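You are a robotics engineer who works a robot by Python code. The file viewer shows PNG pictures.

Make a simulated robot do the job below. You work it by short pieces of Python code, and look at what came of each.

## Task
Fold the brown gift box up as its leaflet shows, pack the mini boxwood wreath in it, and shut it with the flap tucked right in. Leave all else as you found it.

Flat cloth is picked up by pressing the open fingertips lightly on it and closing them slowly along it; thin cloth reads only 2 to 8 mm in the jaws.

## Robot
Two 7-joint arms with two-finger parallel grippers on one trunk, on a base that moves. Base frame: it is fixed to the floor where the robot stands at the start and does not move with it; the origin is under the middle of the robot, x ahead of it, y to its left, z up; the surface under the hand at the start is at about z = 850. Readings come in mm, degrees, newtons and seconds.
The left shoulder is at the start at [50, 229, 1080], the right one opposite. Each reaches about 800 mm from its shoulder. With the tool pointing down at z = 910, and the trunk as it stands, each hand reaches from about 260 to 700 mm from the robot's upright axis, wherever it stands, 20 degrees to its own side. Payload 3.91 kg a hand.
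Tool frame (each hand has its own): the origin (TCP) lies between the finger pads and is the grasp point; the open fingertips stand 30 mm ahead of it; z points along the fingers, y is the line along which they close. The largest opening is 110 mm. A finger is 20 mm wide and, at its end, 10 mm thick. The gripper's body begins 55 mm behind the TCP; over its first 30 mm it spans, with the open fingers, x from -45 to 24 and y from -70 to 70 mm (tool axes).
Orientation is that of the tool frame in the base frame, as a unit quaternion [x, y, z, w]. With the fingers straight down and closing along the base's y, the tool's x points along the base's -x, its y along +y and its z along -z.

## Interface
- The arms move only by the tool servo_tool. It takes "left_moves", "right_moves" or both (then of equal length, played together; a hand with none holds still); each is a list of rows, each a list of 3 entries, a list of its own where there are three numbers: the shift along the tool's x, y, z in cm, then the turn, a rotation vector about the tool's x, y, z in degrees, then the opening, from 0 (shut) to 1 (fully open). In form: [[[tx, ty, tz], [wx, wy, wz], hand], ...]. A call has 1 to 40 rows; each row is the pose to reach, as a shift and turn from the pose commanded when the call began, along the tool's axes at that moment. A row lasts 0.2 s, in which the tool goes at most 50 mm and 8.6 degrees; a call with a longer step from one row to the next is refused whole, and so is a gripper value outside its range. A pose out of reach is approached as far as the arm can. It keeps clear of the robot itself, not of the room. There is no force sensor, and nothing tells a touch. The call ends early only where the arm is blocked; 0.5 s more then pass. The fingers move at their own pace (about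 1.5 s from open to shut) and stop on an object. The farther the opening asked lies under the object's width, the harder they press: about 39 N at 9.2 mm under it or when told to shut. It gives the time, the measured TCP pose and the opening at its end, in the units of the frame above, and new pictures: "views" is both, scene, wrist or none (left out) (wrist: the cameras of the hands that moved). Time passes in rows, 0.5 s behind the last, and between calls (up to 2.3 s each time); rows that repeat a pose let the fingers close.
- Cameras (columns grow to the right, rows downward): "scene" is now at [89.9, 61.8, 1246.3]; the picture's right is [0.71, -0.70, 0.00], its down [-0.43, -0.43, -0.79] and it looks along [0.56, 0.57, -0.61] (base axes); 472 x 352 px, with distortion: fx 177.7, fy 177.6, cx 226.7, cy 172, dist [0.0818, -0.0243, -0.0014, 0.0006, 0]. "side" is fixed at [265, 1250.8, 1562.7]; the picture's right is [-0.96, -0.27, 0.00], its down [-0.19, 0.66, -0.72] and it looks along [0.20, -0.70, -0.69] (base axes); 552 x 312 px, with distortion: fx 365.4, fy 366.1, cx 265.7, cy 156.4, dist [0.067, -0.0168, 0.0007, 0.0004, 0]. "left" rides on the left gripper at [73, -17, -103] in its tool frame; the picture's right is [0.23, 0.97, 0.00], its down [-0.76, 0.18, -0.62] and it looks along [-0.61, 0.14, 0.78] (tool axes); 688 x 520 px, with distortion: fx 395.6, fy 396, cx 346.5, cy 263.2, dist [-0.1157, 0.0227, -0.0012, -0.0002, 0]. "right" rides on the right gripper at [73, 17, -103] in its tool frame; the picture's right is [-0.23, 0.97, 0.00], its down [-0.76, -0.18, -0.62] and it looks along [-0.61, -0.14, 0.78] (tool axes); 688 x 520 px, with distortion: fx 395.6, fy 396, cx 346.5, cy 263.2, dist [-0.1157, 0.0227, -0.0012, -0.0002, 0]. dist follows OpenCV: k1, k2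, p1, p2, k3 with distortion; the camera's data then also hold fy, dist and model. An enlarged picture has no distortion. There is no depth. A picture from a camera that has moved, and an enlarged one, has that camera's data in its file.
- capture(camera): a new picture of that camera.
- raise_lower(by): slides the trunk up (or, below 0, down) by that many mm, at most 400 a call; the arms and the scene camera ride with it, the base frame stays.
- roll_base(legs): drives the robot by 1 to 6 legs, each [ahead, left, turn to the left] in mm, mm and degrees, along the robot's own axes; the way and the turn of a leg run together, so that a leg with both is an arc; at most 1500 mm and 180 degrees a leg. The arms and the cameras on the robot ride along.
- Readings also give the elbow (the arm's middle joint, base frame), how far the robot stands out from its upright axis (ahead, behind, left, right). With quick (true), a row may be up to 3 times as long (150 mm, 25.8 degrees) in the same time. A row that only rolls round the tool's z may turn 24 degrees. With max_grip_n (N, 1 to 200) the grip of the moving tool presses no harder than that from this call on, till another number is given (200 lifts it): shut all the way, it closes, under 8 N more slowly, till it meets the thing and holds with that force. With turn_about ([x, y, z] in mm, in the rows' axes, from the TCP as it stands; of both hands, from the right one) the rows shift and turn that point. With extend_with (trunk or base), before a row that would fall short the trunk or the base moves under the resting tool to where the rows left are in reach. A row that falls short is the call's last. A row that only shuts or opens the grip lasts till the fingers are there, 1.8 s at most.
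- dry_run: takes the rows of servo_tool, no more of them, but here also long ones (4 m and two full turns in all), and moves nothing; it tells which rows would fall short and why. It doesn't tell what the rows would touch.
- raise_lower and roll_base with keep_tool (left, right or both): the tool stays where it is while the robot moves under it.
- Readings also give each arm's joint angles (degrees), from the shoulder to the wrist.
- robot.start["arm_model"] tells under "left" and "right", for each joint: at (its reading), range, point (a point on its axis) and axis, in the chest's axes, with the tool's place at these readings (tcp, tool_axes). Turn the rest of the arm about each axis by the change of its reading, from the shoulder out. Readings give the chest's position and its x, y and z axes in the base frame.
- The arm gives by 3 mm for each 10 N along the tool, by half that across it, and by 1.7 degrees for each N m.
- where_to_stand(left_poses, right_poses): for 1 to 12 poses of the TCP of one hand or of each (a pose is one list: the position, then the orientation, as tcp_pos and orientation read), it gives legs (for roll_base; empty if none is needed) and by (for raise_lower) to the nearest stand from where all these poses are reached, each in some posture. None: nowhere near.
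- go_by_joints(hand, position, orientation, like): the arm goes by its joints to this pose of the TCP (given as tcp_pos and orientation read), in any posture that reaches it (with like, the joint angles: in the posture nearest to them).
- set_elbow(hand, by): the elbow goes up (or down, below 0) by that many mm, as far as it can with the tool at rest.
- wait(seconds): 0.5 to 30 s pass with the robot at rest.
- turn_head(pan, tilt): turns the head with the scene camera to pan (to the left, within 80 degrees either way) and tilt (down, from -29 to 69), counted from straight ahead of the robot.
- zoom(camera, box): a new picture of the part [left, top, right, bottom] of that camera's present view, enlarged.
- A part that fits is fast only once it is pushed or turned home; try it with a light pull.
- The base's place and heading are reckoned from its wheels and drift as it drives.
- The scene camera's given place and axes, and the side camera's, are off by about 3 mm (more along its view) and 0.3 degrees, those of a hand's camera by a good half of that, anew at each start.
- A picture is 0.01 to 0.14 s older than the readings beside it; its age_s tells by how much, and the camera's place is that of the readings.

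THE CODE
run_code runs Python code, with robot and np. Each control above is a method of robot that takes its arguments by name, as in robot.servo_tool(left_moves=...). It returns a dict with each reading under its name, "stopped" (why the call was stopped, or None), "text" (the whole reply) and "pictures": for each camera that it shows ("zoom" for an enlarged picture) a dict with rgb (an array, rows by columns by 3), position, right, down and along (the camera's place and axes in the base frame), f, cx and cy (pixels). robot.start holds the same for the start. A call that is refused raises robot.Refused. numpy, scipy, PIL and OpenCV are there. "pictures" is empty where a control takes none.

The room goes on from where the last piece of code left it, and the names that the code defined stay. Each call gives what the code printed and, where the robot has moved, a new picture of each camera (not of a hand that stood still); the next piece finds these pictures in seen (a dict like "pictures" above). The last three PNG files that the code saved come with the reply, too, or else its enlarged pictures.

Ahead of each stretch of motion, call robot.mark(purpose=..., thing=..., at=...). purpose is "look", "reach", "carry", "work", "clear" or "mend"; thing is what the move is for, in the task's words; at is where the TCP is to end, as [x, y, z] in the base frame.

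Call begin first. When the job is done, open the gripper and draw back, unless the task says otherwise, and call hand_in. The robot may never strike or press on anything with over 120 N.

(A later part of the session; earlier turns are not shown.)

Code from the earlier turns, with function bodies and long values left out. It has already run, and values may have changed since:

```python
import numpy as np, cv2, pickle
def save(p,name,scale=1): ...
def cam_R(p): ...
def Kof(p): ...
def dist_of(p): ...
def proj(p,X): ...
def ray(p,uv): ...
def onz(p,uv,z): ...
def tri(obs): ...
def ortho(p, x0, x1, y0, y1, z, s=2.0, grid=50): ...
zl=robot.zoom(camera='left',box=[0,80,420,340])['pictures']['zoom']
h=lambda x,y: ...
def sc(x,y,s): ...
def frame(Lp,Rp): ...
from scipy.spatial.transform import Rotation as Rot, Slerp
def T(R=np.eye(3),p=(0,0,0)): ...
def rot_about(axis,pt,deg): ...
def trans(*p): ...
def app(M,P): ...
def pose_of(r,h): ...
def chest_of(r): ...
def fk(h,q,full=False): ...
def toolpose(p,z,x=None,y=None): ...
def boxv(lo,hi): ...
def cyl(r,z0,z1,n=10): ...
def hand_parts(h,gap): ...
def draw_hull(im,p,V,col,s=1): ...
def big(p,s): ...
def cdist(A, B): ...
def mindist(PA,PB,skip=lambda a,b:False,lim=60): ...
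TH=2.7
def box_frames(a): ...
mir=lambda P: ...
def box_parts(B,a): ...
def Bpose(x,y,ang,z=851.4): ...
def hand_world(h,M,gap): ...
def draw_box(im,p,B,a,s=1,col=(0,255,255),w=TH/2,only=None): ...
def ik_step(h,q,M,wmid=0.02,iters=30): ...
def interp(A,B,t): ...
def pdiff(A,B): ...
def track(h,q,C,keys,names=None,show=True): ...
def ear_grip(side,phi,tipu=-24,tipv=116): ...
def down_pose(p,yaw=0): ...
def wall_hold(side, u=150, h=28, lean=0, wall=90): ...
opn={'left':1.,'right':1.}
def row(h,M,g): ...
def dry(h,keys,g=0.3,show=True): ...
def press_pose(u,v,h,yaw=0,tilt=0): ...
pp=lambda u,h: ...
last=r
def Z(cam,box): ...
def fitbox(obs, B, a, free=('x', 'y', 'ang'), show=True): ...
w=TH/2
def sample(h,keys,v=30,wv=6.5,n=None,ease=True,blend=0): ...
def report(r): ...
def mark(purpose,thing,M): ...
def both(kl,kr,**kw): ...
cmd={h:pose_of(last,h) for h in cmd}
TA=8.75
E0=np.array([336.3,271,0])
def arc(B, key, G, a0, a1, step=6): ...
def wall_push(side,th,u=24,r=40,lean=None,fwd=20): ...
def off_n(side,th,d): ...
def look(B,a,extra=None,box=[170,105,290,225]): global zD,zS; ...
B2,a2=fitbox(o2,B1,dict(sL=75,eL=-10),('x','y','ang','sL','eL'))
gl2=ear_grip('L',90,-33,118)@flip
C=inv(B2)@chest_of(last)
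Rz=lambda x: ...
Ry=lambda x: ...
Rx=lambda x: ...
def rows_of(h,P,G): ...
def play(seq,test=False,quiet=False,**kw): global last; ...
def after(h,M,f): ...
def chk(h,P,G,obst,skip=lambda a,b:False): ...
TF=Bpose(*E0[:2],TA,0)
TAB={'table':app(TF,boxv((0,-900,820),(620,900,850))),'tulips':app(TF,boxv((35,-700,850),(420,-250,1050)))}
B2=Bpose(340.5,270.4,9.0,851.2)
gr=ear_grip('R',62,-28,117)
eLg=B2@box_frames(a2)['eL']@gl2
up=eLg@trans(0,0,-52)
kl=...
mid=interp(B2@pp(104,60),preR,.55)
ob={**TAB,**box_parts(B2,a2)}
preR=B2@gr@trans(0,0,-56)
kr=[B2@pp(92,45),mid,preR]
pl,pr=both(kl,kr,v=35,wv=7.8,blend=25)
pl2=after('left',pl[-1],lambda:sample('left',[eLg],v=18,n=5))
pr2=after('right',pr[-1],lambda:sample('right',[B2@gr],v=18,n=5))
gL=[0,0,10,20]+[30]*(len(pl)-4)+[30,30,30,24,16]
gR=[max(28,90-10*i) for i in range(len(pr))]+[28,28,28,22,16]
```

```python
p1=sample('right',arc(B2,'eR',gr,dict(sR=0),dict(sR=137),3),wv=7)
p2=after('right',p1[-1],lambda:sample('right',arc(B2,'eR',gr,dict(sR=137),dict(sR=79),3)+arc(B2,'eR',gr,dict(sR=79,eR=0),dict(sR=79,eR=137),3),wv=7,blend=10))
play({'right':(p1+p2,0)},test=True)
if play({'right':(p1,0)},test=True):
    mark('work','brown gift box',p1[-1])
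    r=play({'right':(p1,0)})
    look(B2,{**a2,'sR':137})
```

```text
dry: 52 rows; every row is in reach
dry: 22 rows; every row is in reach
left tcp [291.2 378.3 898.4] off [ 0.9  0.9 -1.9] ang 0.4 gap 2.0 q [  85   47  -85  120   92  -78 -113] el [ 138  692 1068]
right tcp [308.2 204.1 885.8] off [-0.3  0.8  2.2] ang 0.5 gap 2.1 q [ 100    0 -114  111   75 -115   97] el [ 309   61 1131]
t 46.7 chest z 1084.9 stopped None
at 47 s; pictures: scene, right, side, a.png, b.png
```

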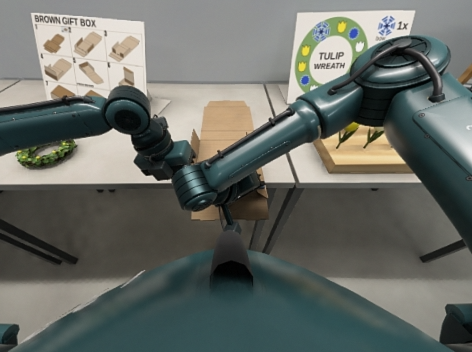

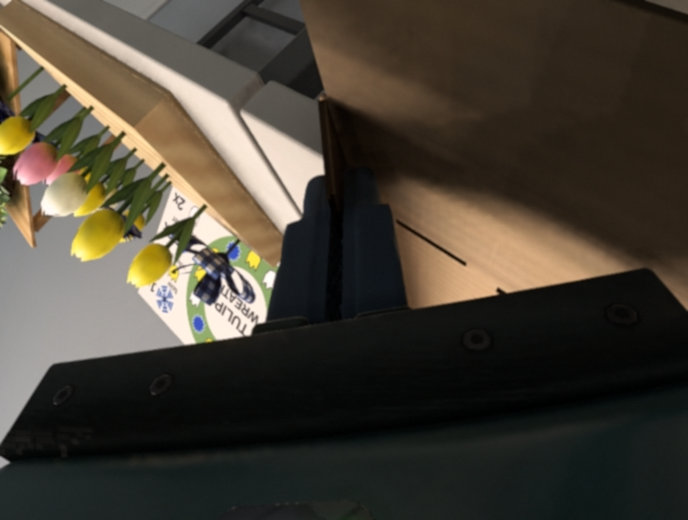

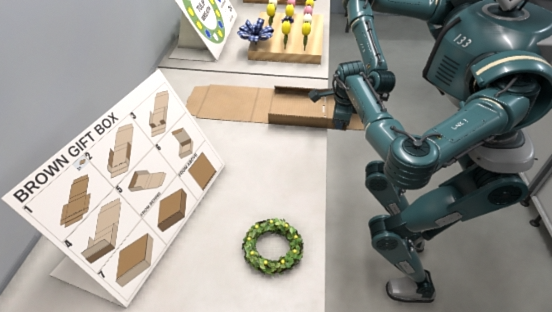

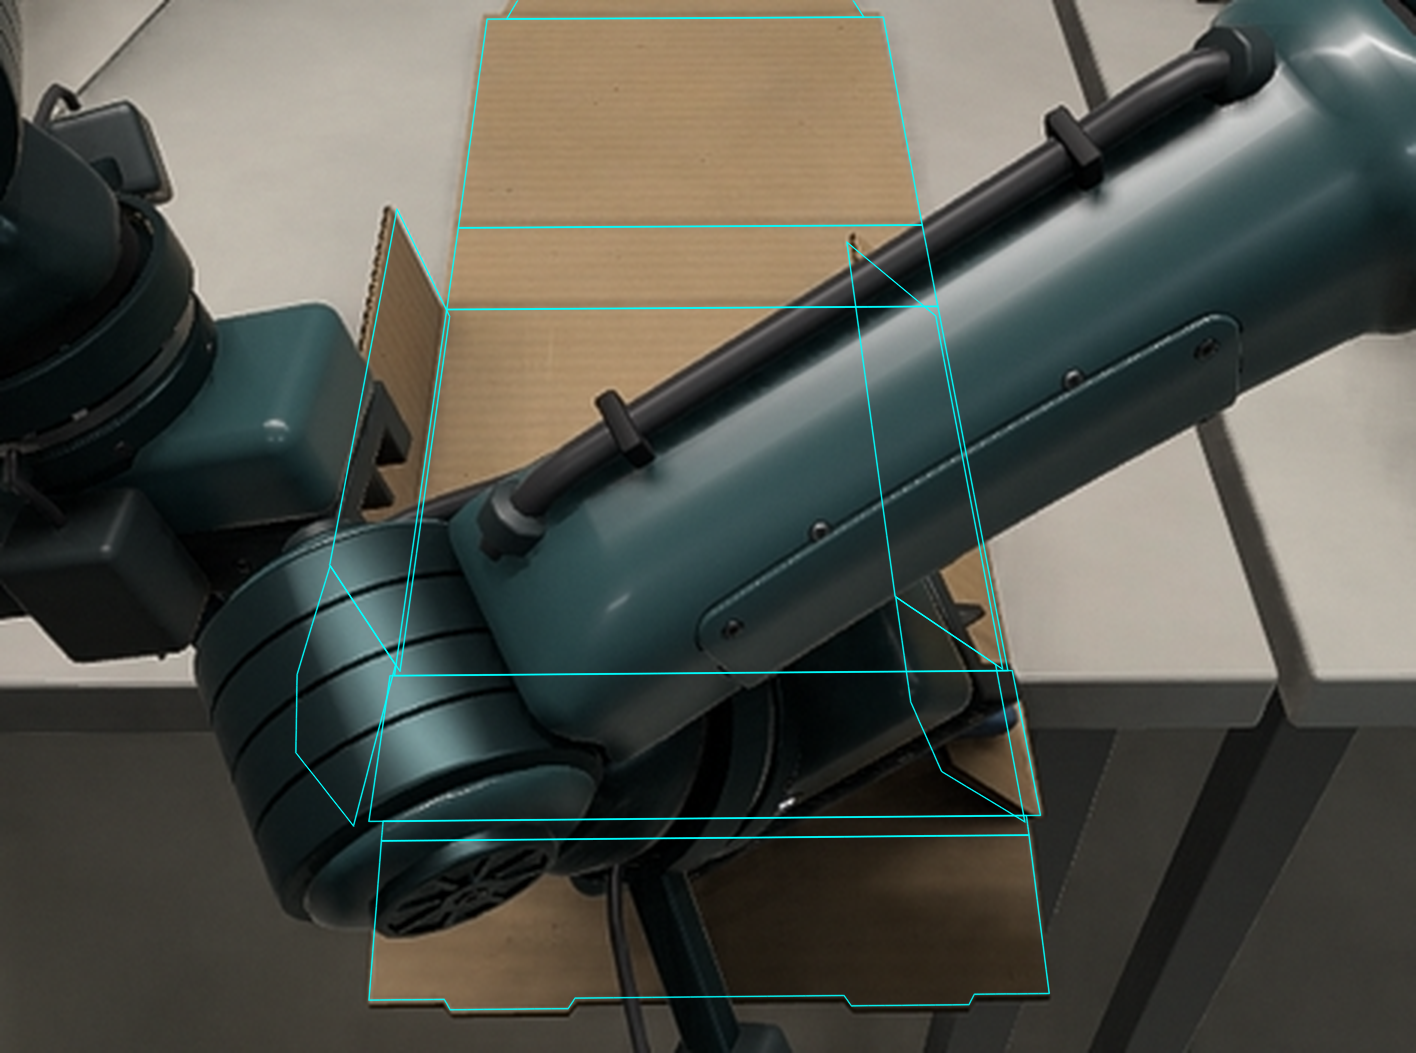

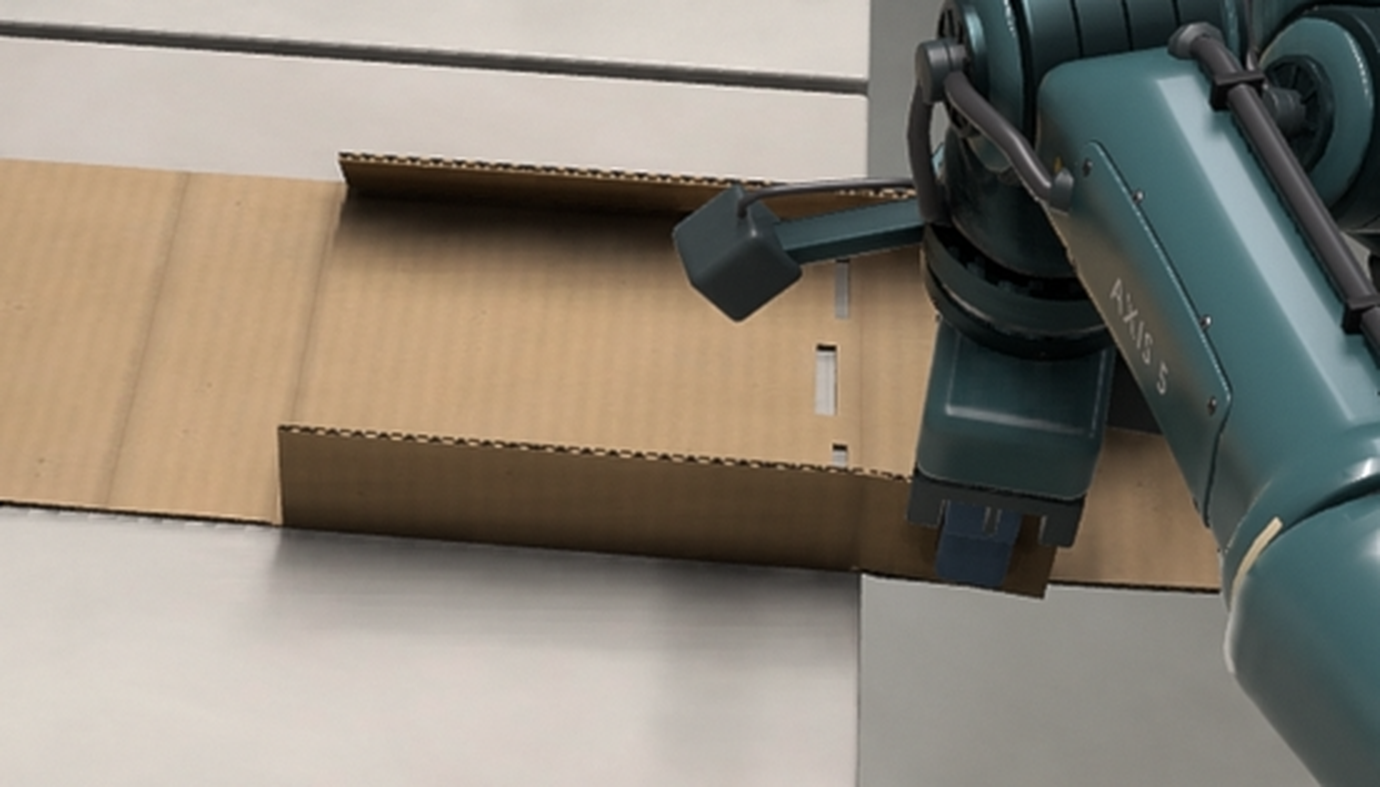

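```python
if play({'right':(p2,0)},test=True):
    mark('work','brown gift box',p2[-1])
    r=play({'right':(p2,0)})
    look(B2,{**a2,'sR':79,'eR':137})
```

```text
dry: 30 rows; every row is in reach
left tcp [291.1 378.3 898.6] off [ 0.8  0.9 -1.7] ang 0.3 gap 2.0 q [  85   47  -85  120   92  -78 -113] el [ 138  692 1068]
right tcp [386.4 201.9 906.4] off [-0.5  0.3  2.8] ang 0.4 gap 2.1 q [ 123   -1 -147   78  154  -76  172] el [ 273   51 1241]
t 53.1 chest z 1085.0 stopped None
at 53 s; pictures: scene, right, side, a.png, b.png
```

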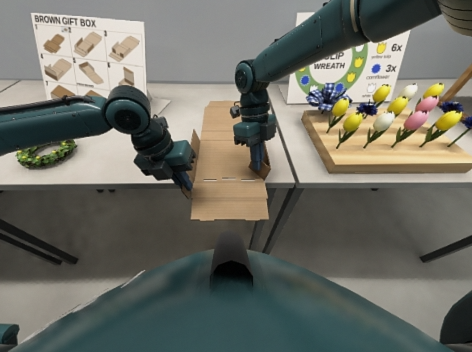

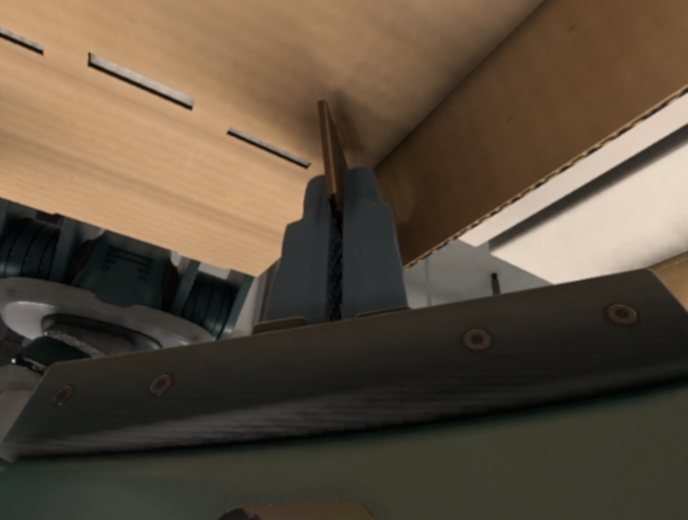

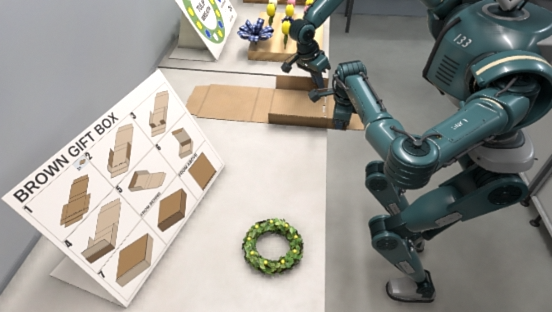

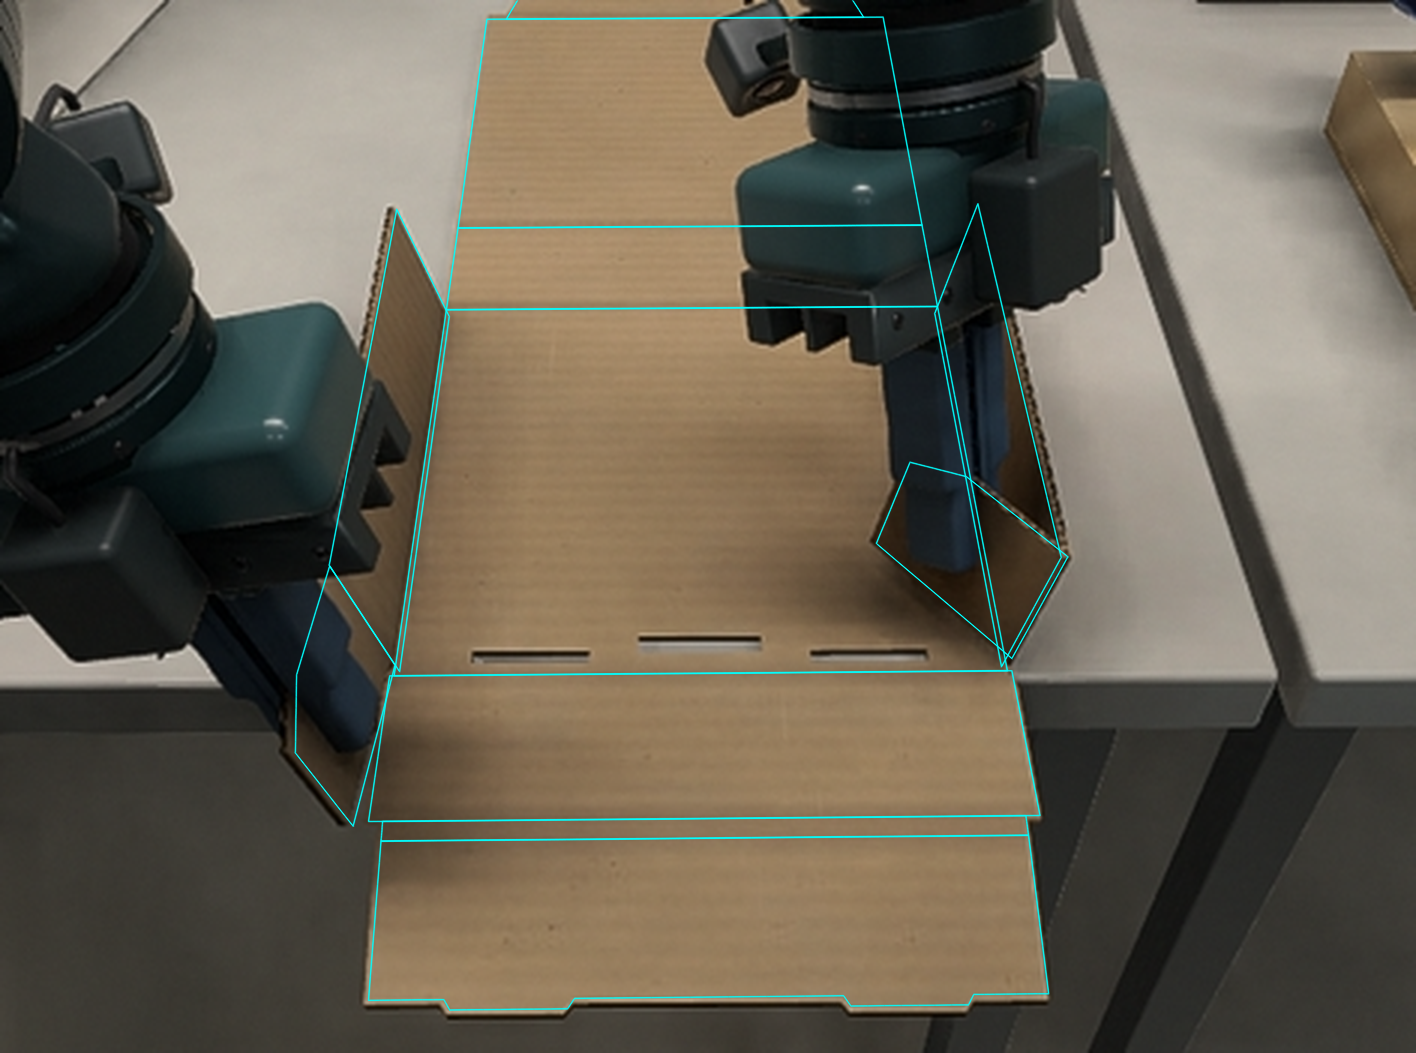

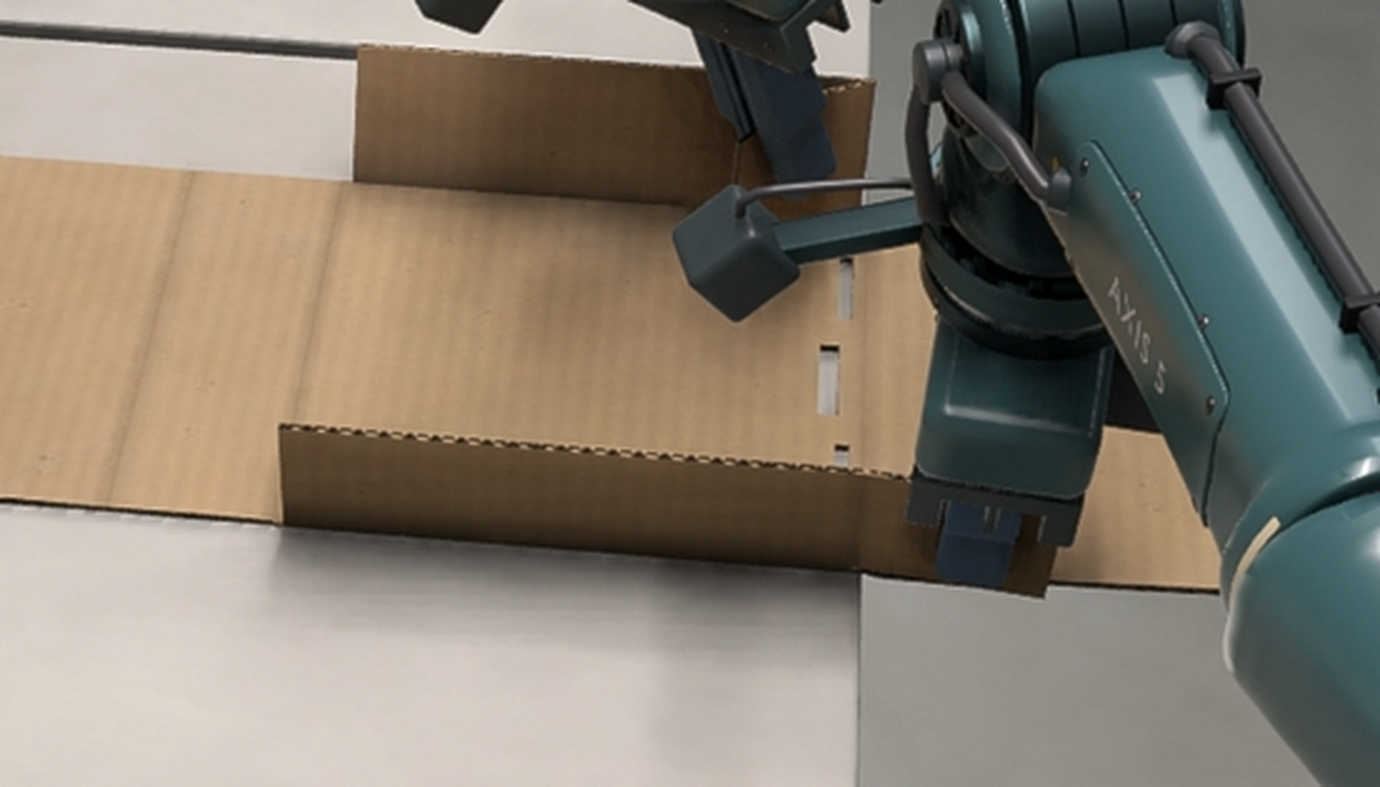

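```python
a_=dict(sR=79,eR=94)
e94=B2@box_frames(a_)['eR']@gr
pa=sample('right',arc(B2,'eR',gr,dict(sR=79,eR=137),a_,3),wv=7.5)
hold_up=B2@box_frames(dict(sR=74))['sR']@wall_hold('R',148,26)@trans(0,0,-45)
up=B2@box_frames(dict(sR=79,eR=85))['eR']@gr;up=trans(0,0,48)@up
pb=after('right',pa[-1],lambda:sample('right',[trans(0,0,20)@interp(e94,up,.3),up,hold_up],wv=7.8,blend=12))
g=[0]*(len(pa)-3)+[12,24,32]+[32]*len(pb)
for e in (65,80,100): chk('right',pb,32,box_parts(B2,{**a2,'sR':72,'eR':e}))
if play({'right':(pa+pb,g)},test=True):
    mark('clear','brown gift box',hold_up)
    r=play({'right':(pa+pb,g)})
    look(B2,{**a2,'sR':72,'eR':75})
```

```text
right [0, 0, 12, 12, 16, 24, 22, 20, 18, 16, 17, 17, 18, 20, 22, 23] (np.float64(0.0), 'f-tip', 'eR')
right [1, 4, 13, 11, 10, 18, 22, 20, 18, 16, 17, 17, 18, 20, 22, 23] (np.float64(1.6), 'f-tip', 'eR')
right [7, 6, 13, 15, 9, 12, 21, 20, 18, 16, 17, 17, 18, 20, 22, 23] (np.float64(6.3), 'f+tip', 'eR')
dry: 24 rows; every row is in reach
left tcp [291.1 378.5 898.7] off [ 0.8  1.1 -1.6] ang 0.2 gap 2.0 q [  85   47  -85  120   92  -78 -113] el [ 138  693 1069]
right tcp [503.7 171.5 947.3] off [-2.4  0.3 -1. ] ang 0.4 gap 32.4 q [ 106   28 -109   71  120  -74   37] el [ 300  -90 1156]
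t 58.4 chest z 1084.7 stopped None
at 58 s; pictures: scene, right, side, a.png, b.png
```

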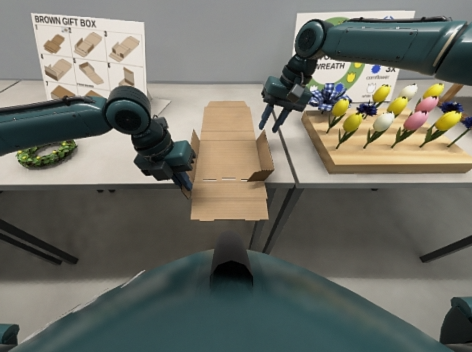

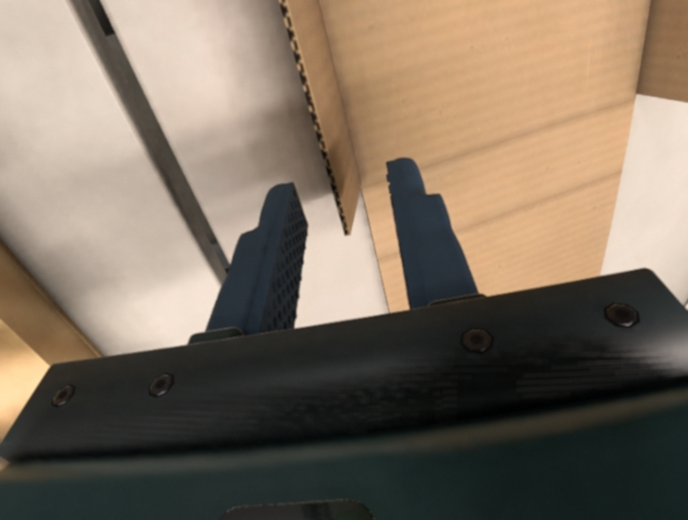

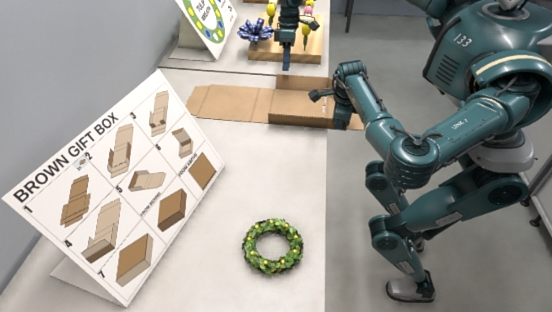

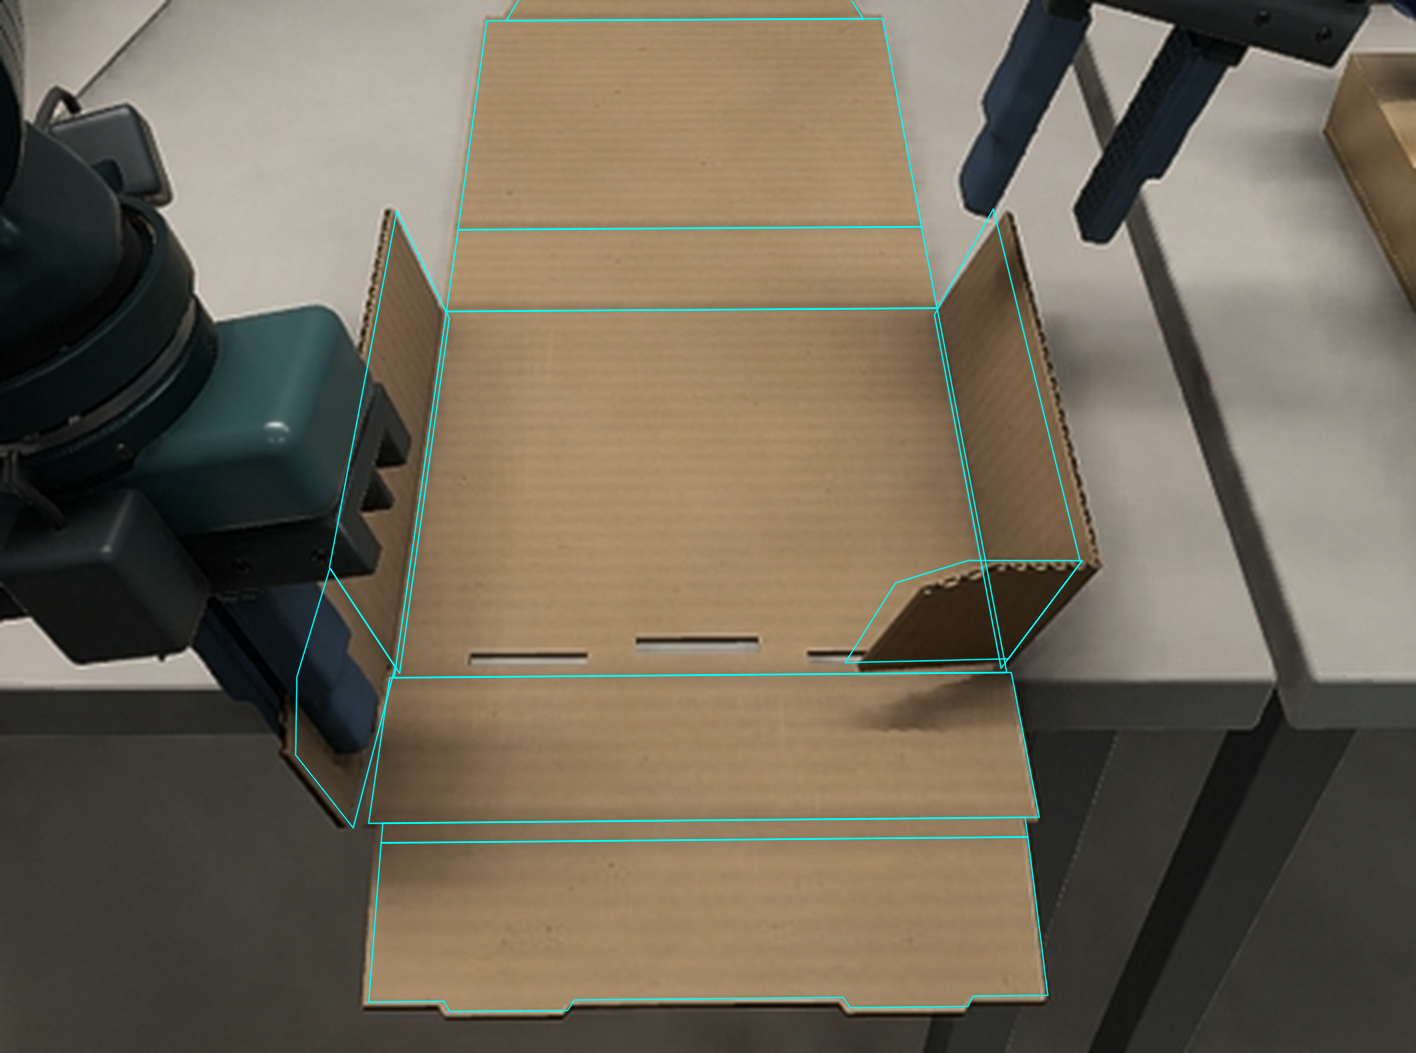

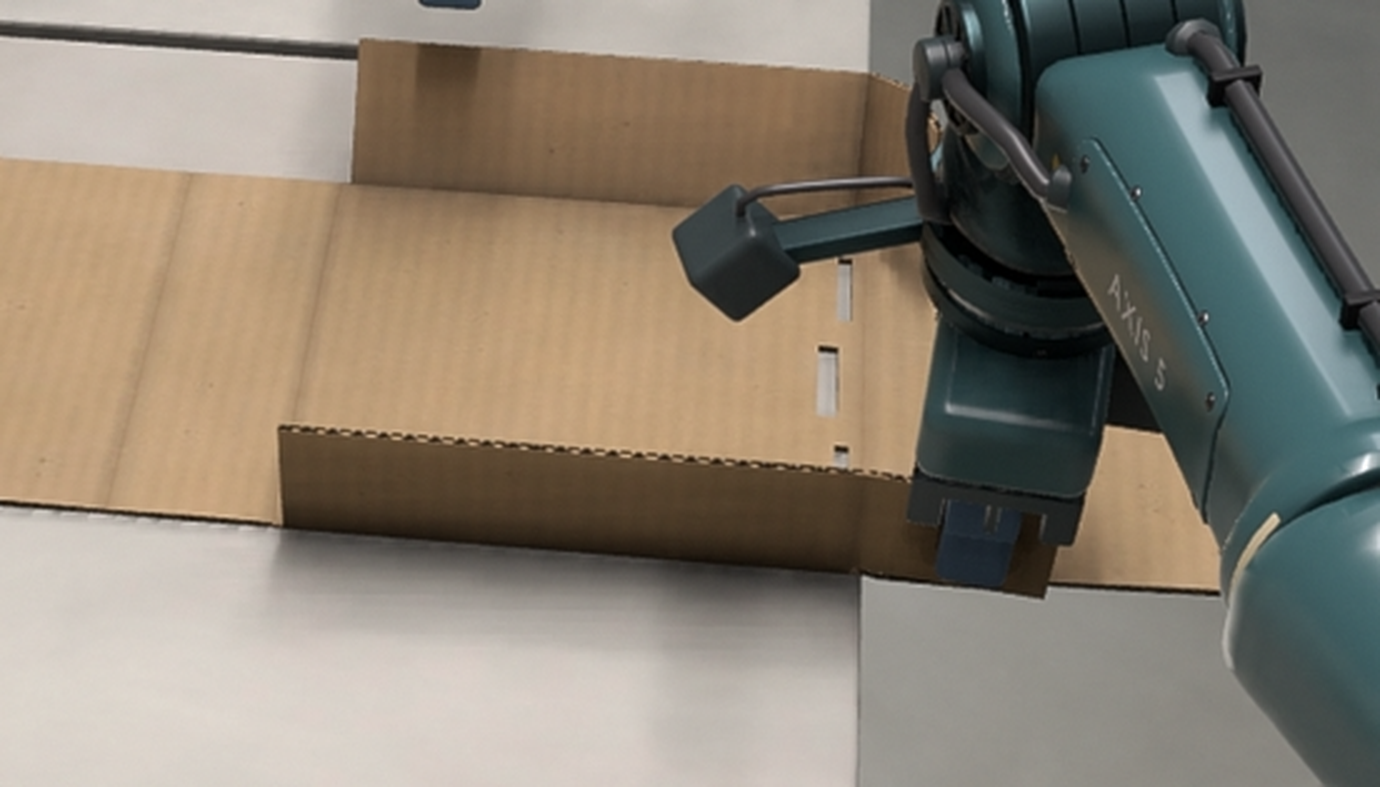

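```python
o2=[(zS,sc(*uv,3),k,X) for uv,k,X in [((364,1005),'iw',(-110.4,90.5,w)),((1047,998),'iw',(-110.4,-90.5,w)),((485,16),'lid',(409,96.5,w)),((884,14),'lid',(409,-96.5,w)),((389,209),'sL',(180,147.3,0)),((1010,213),'sR',(180,-147.3,0)),((1097,566),'sR',(2.5,-147.3,0)),((922,590),'eR',(-56.2,-136.8,0)),((860,668),'eR',(-56.2,-99.5,0))]]
Bf,a3=fitbox(o2,B2,{**a2,'sR':70,'eR':70},('x','y','ang','sL','sR','eR'))
gh=wall_hold('R',148,24)
hp=B2@box_frames(dict(sR=70))['sR']@gh
pr=sample('right',[hp],v=18)
mark('reach','brown gift box',hp)
r=play({'right':(pr+[hp],[32]*(len(pr)-2)+[26,18,0])},max_grip_n=25)
pl=sample('left',arc(B2,'eL',gl2,dict(sL=74.3,eL=-5.9),dict(sL=82,eL=60),3)+arc(B2,'eL',gl2,dict(sL=82,eL=60),dict(sL=82,eL=143),3),wv=7.5)
pr=sample('right',arc(B2,'sR',gh,dict(sR=70),dict(sR=76),1),n=6)
if 1<r['right_finger_gap']<4 and play({'left':(pl,0),'right':(pr,0)},test=True):
    mark('work','brown gift box',pl[-1])
    r=play({'left':(pl,0),'right':(pr,0)})
    look(B2,dict(sL=82,eL=143,sR=76,eR=a3['eR']))
```

```text
{'x': 340.8, 'y': 270.9, 'ang': 8.9, 'sL': 73.1, 'sR': 66.3, 'eR': 70.2} res mm [1.5 1.2 2.  2.  1.  0.8 0.3 0.4 0.2]
left tcp [291.1 378.3 898.7] off [ 0.8  0.9 -1.6] ang 0.2 gap 2.0 q [  85   46  -85  120   92  -78 -113] el [ 136  690 1065]
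right tcp [503.9 177.9 902.9] off [-0.7 -2.6  1. ] ang 0.2 gap 2.7 q [ 101   29 -109   72  120  -67   35] el [ 305  -96 1130]
t 60.4 chest z 1084.2 stopped None
dry: 22 rows; every row is in reach
left tcp [358.1 355.9 904.4] off [-0.  -0.4 -1.3] ang 0.3 gap 2.0 q [ 90  32 -88 102  92 -84  33] el [ 193  636 1085]
right tcp [503.6 185.1 903.7] off [-0.1 -0.7  0.1] ang 0.3 gap 2.2 q [ 102   25 -111   71  117  -70   38] el [ 306  -77 1142]
t 65.2 chest z 1088.3 stopped None
at 65 s; pictures: scene, right, left, side, a.png, b.png
```

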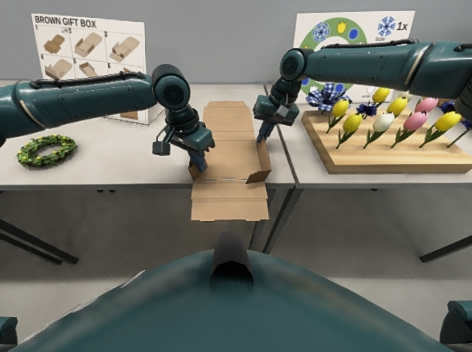

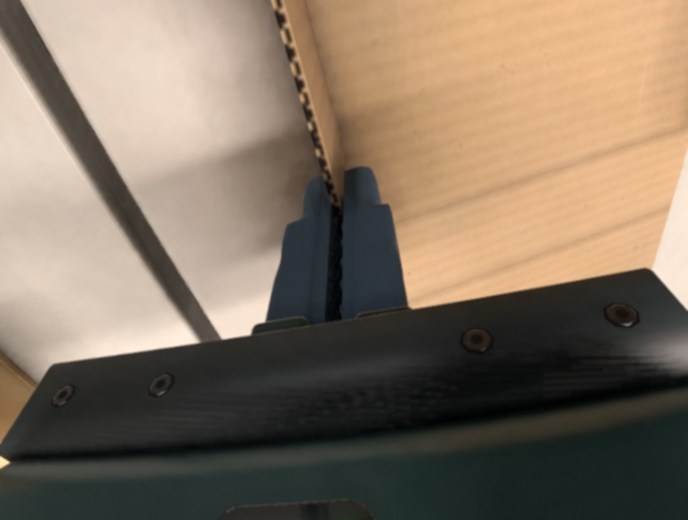

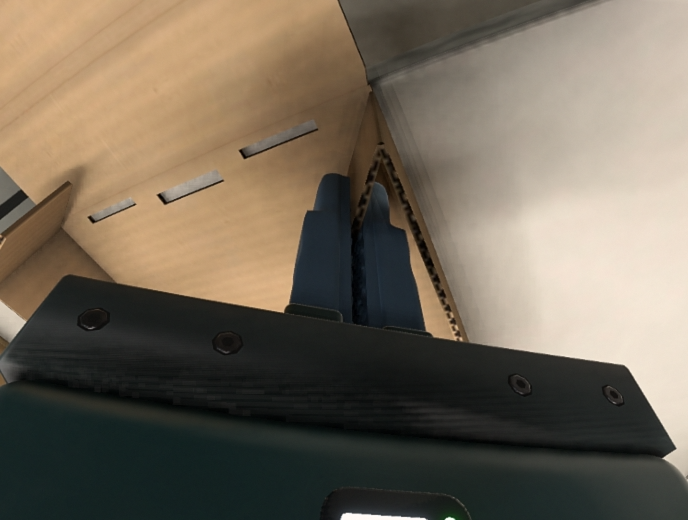

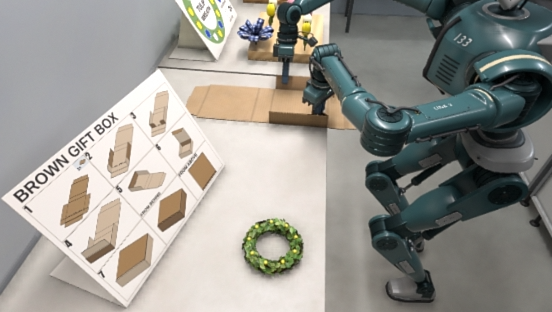

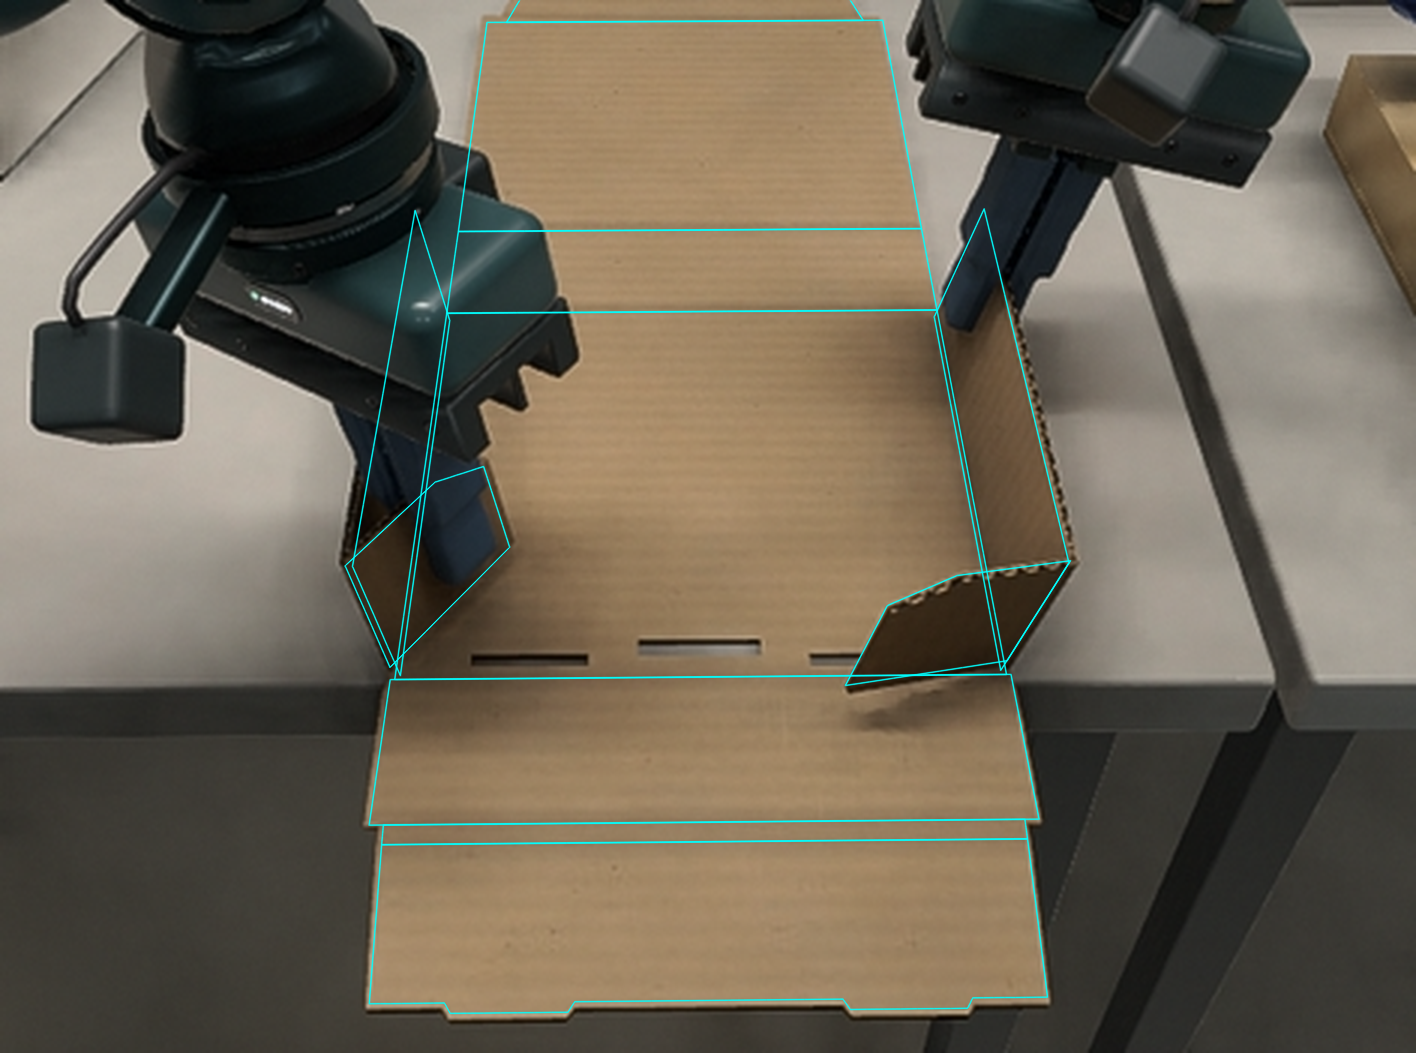

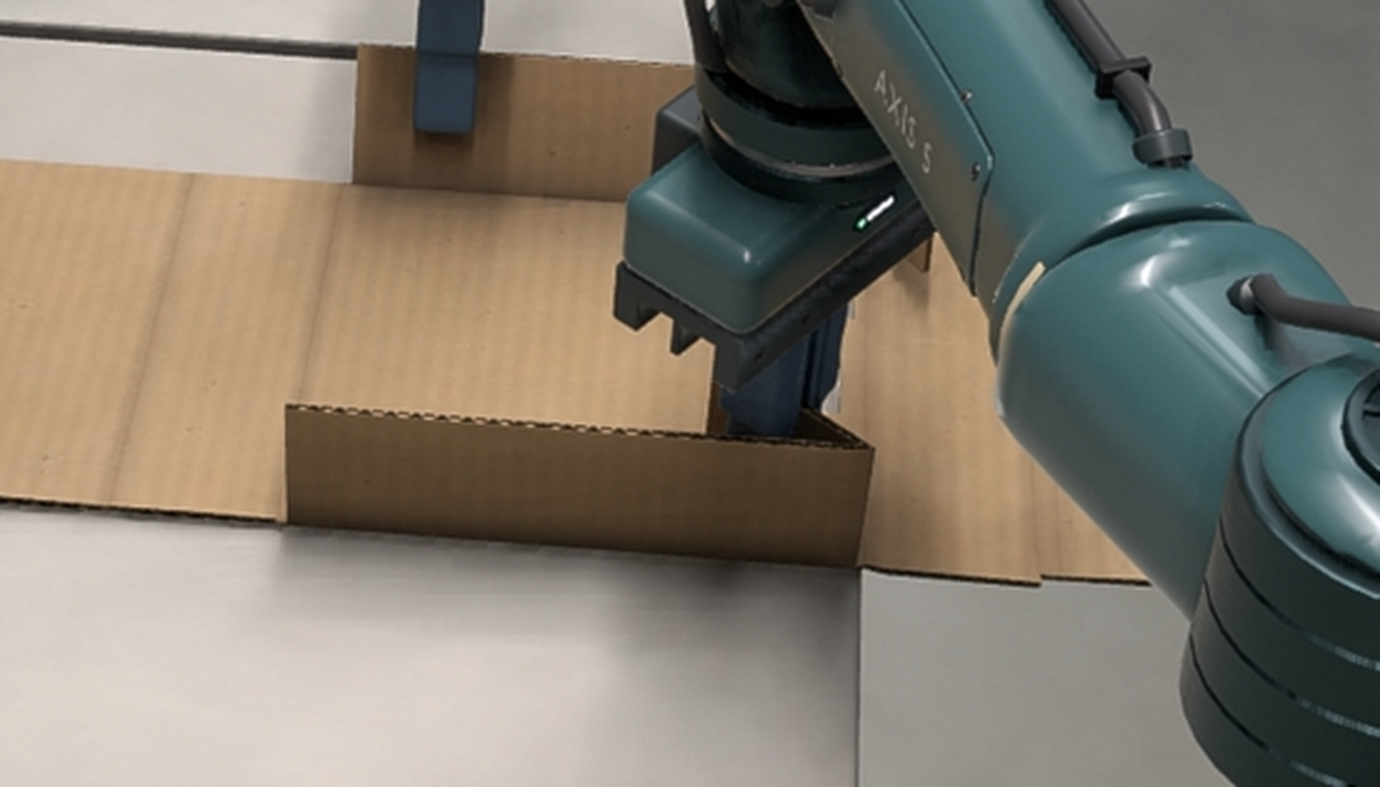

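```python
def orthoB(p,B,u0,u1,v0,v1,w=TH/2,s=8):
    H=int((u1-u0)*s);W=int((v1-v0)*s)
    U,V=np.meshgrid(u1-(np.arange(H)+.5)/s,v1-(np.arange(W)+.5)/s,indexing='ij')
    uv=proj(p,app(B,np.c_[U.ravel(),V.ravel(),np.full(U.size,w)])).astype(np.float32).reshape(H,W,2)
    im=cv2.remap(p['rgb'],uv[...,0],uv[...,1],cv2.INTER_CUBIC)
    return im
def ticks(im,u0,u1,v0,v1,s,step=10):
    im=im.copy()
    for u in range(int(np.ceil(u0/step)*step),int(u1),step):
        r_=int((u1-u)*s);cv2.line(im,(0,r_),(25,r_),(255,0,0),1);cv2.putText(im,str(u),(28,r_+4),0,.45,(255,0,0),1)
    for v in range(int(np.ceil(v0/step)*step),int(v1),step):
        c=int((v1-v)*s);cv2.line(im,(c,0),(c,15),(255,0,0),1);cv2.putText(im,str(v),(c-10,28),0,.45,(255,0,0),1)
    return im
Bz=Bpose(438.47,286.75,9.5,852.7-TH/2)
im=orthoB(zl,Bz,-120,20,10,155,s=8)
g=im.astype(float).mean(2);g2=np.clip((g-cv2.GaussianBlur(g,(0,0),40))*8+128,0,255).astype(np.uint8)
save(ticks(np.dstack([g2]*3),-120,20,10,155,8),'a.png')
save(ticks(im,-120,20,10,155,8),'b.png')
```

```text
at 65 s; pictures: a.png, b.png
```

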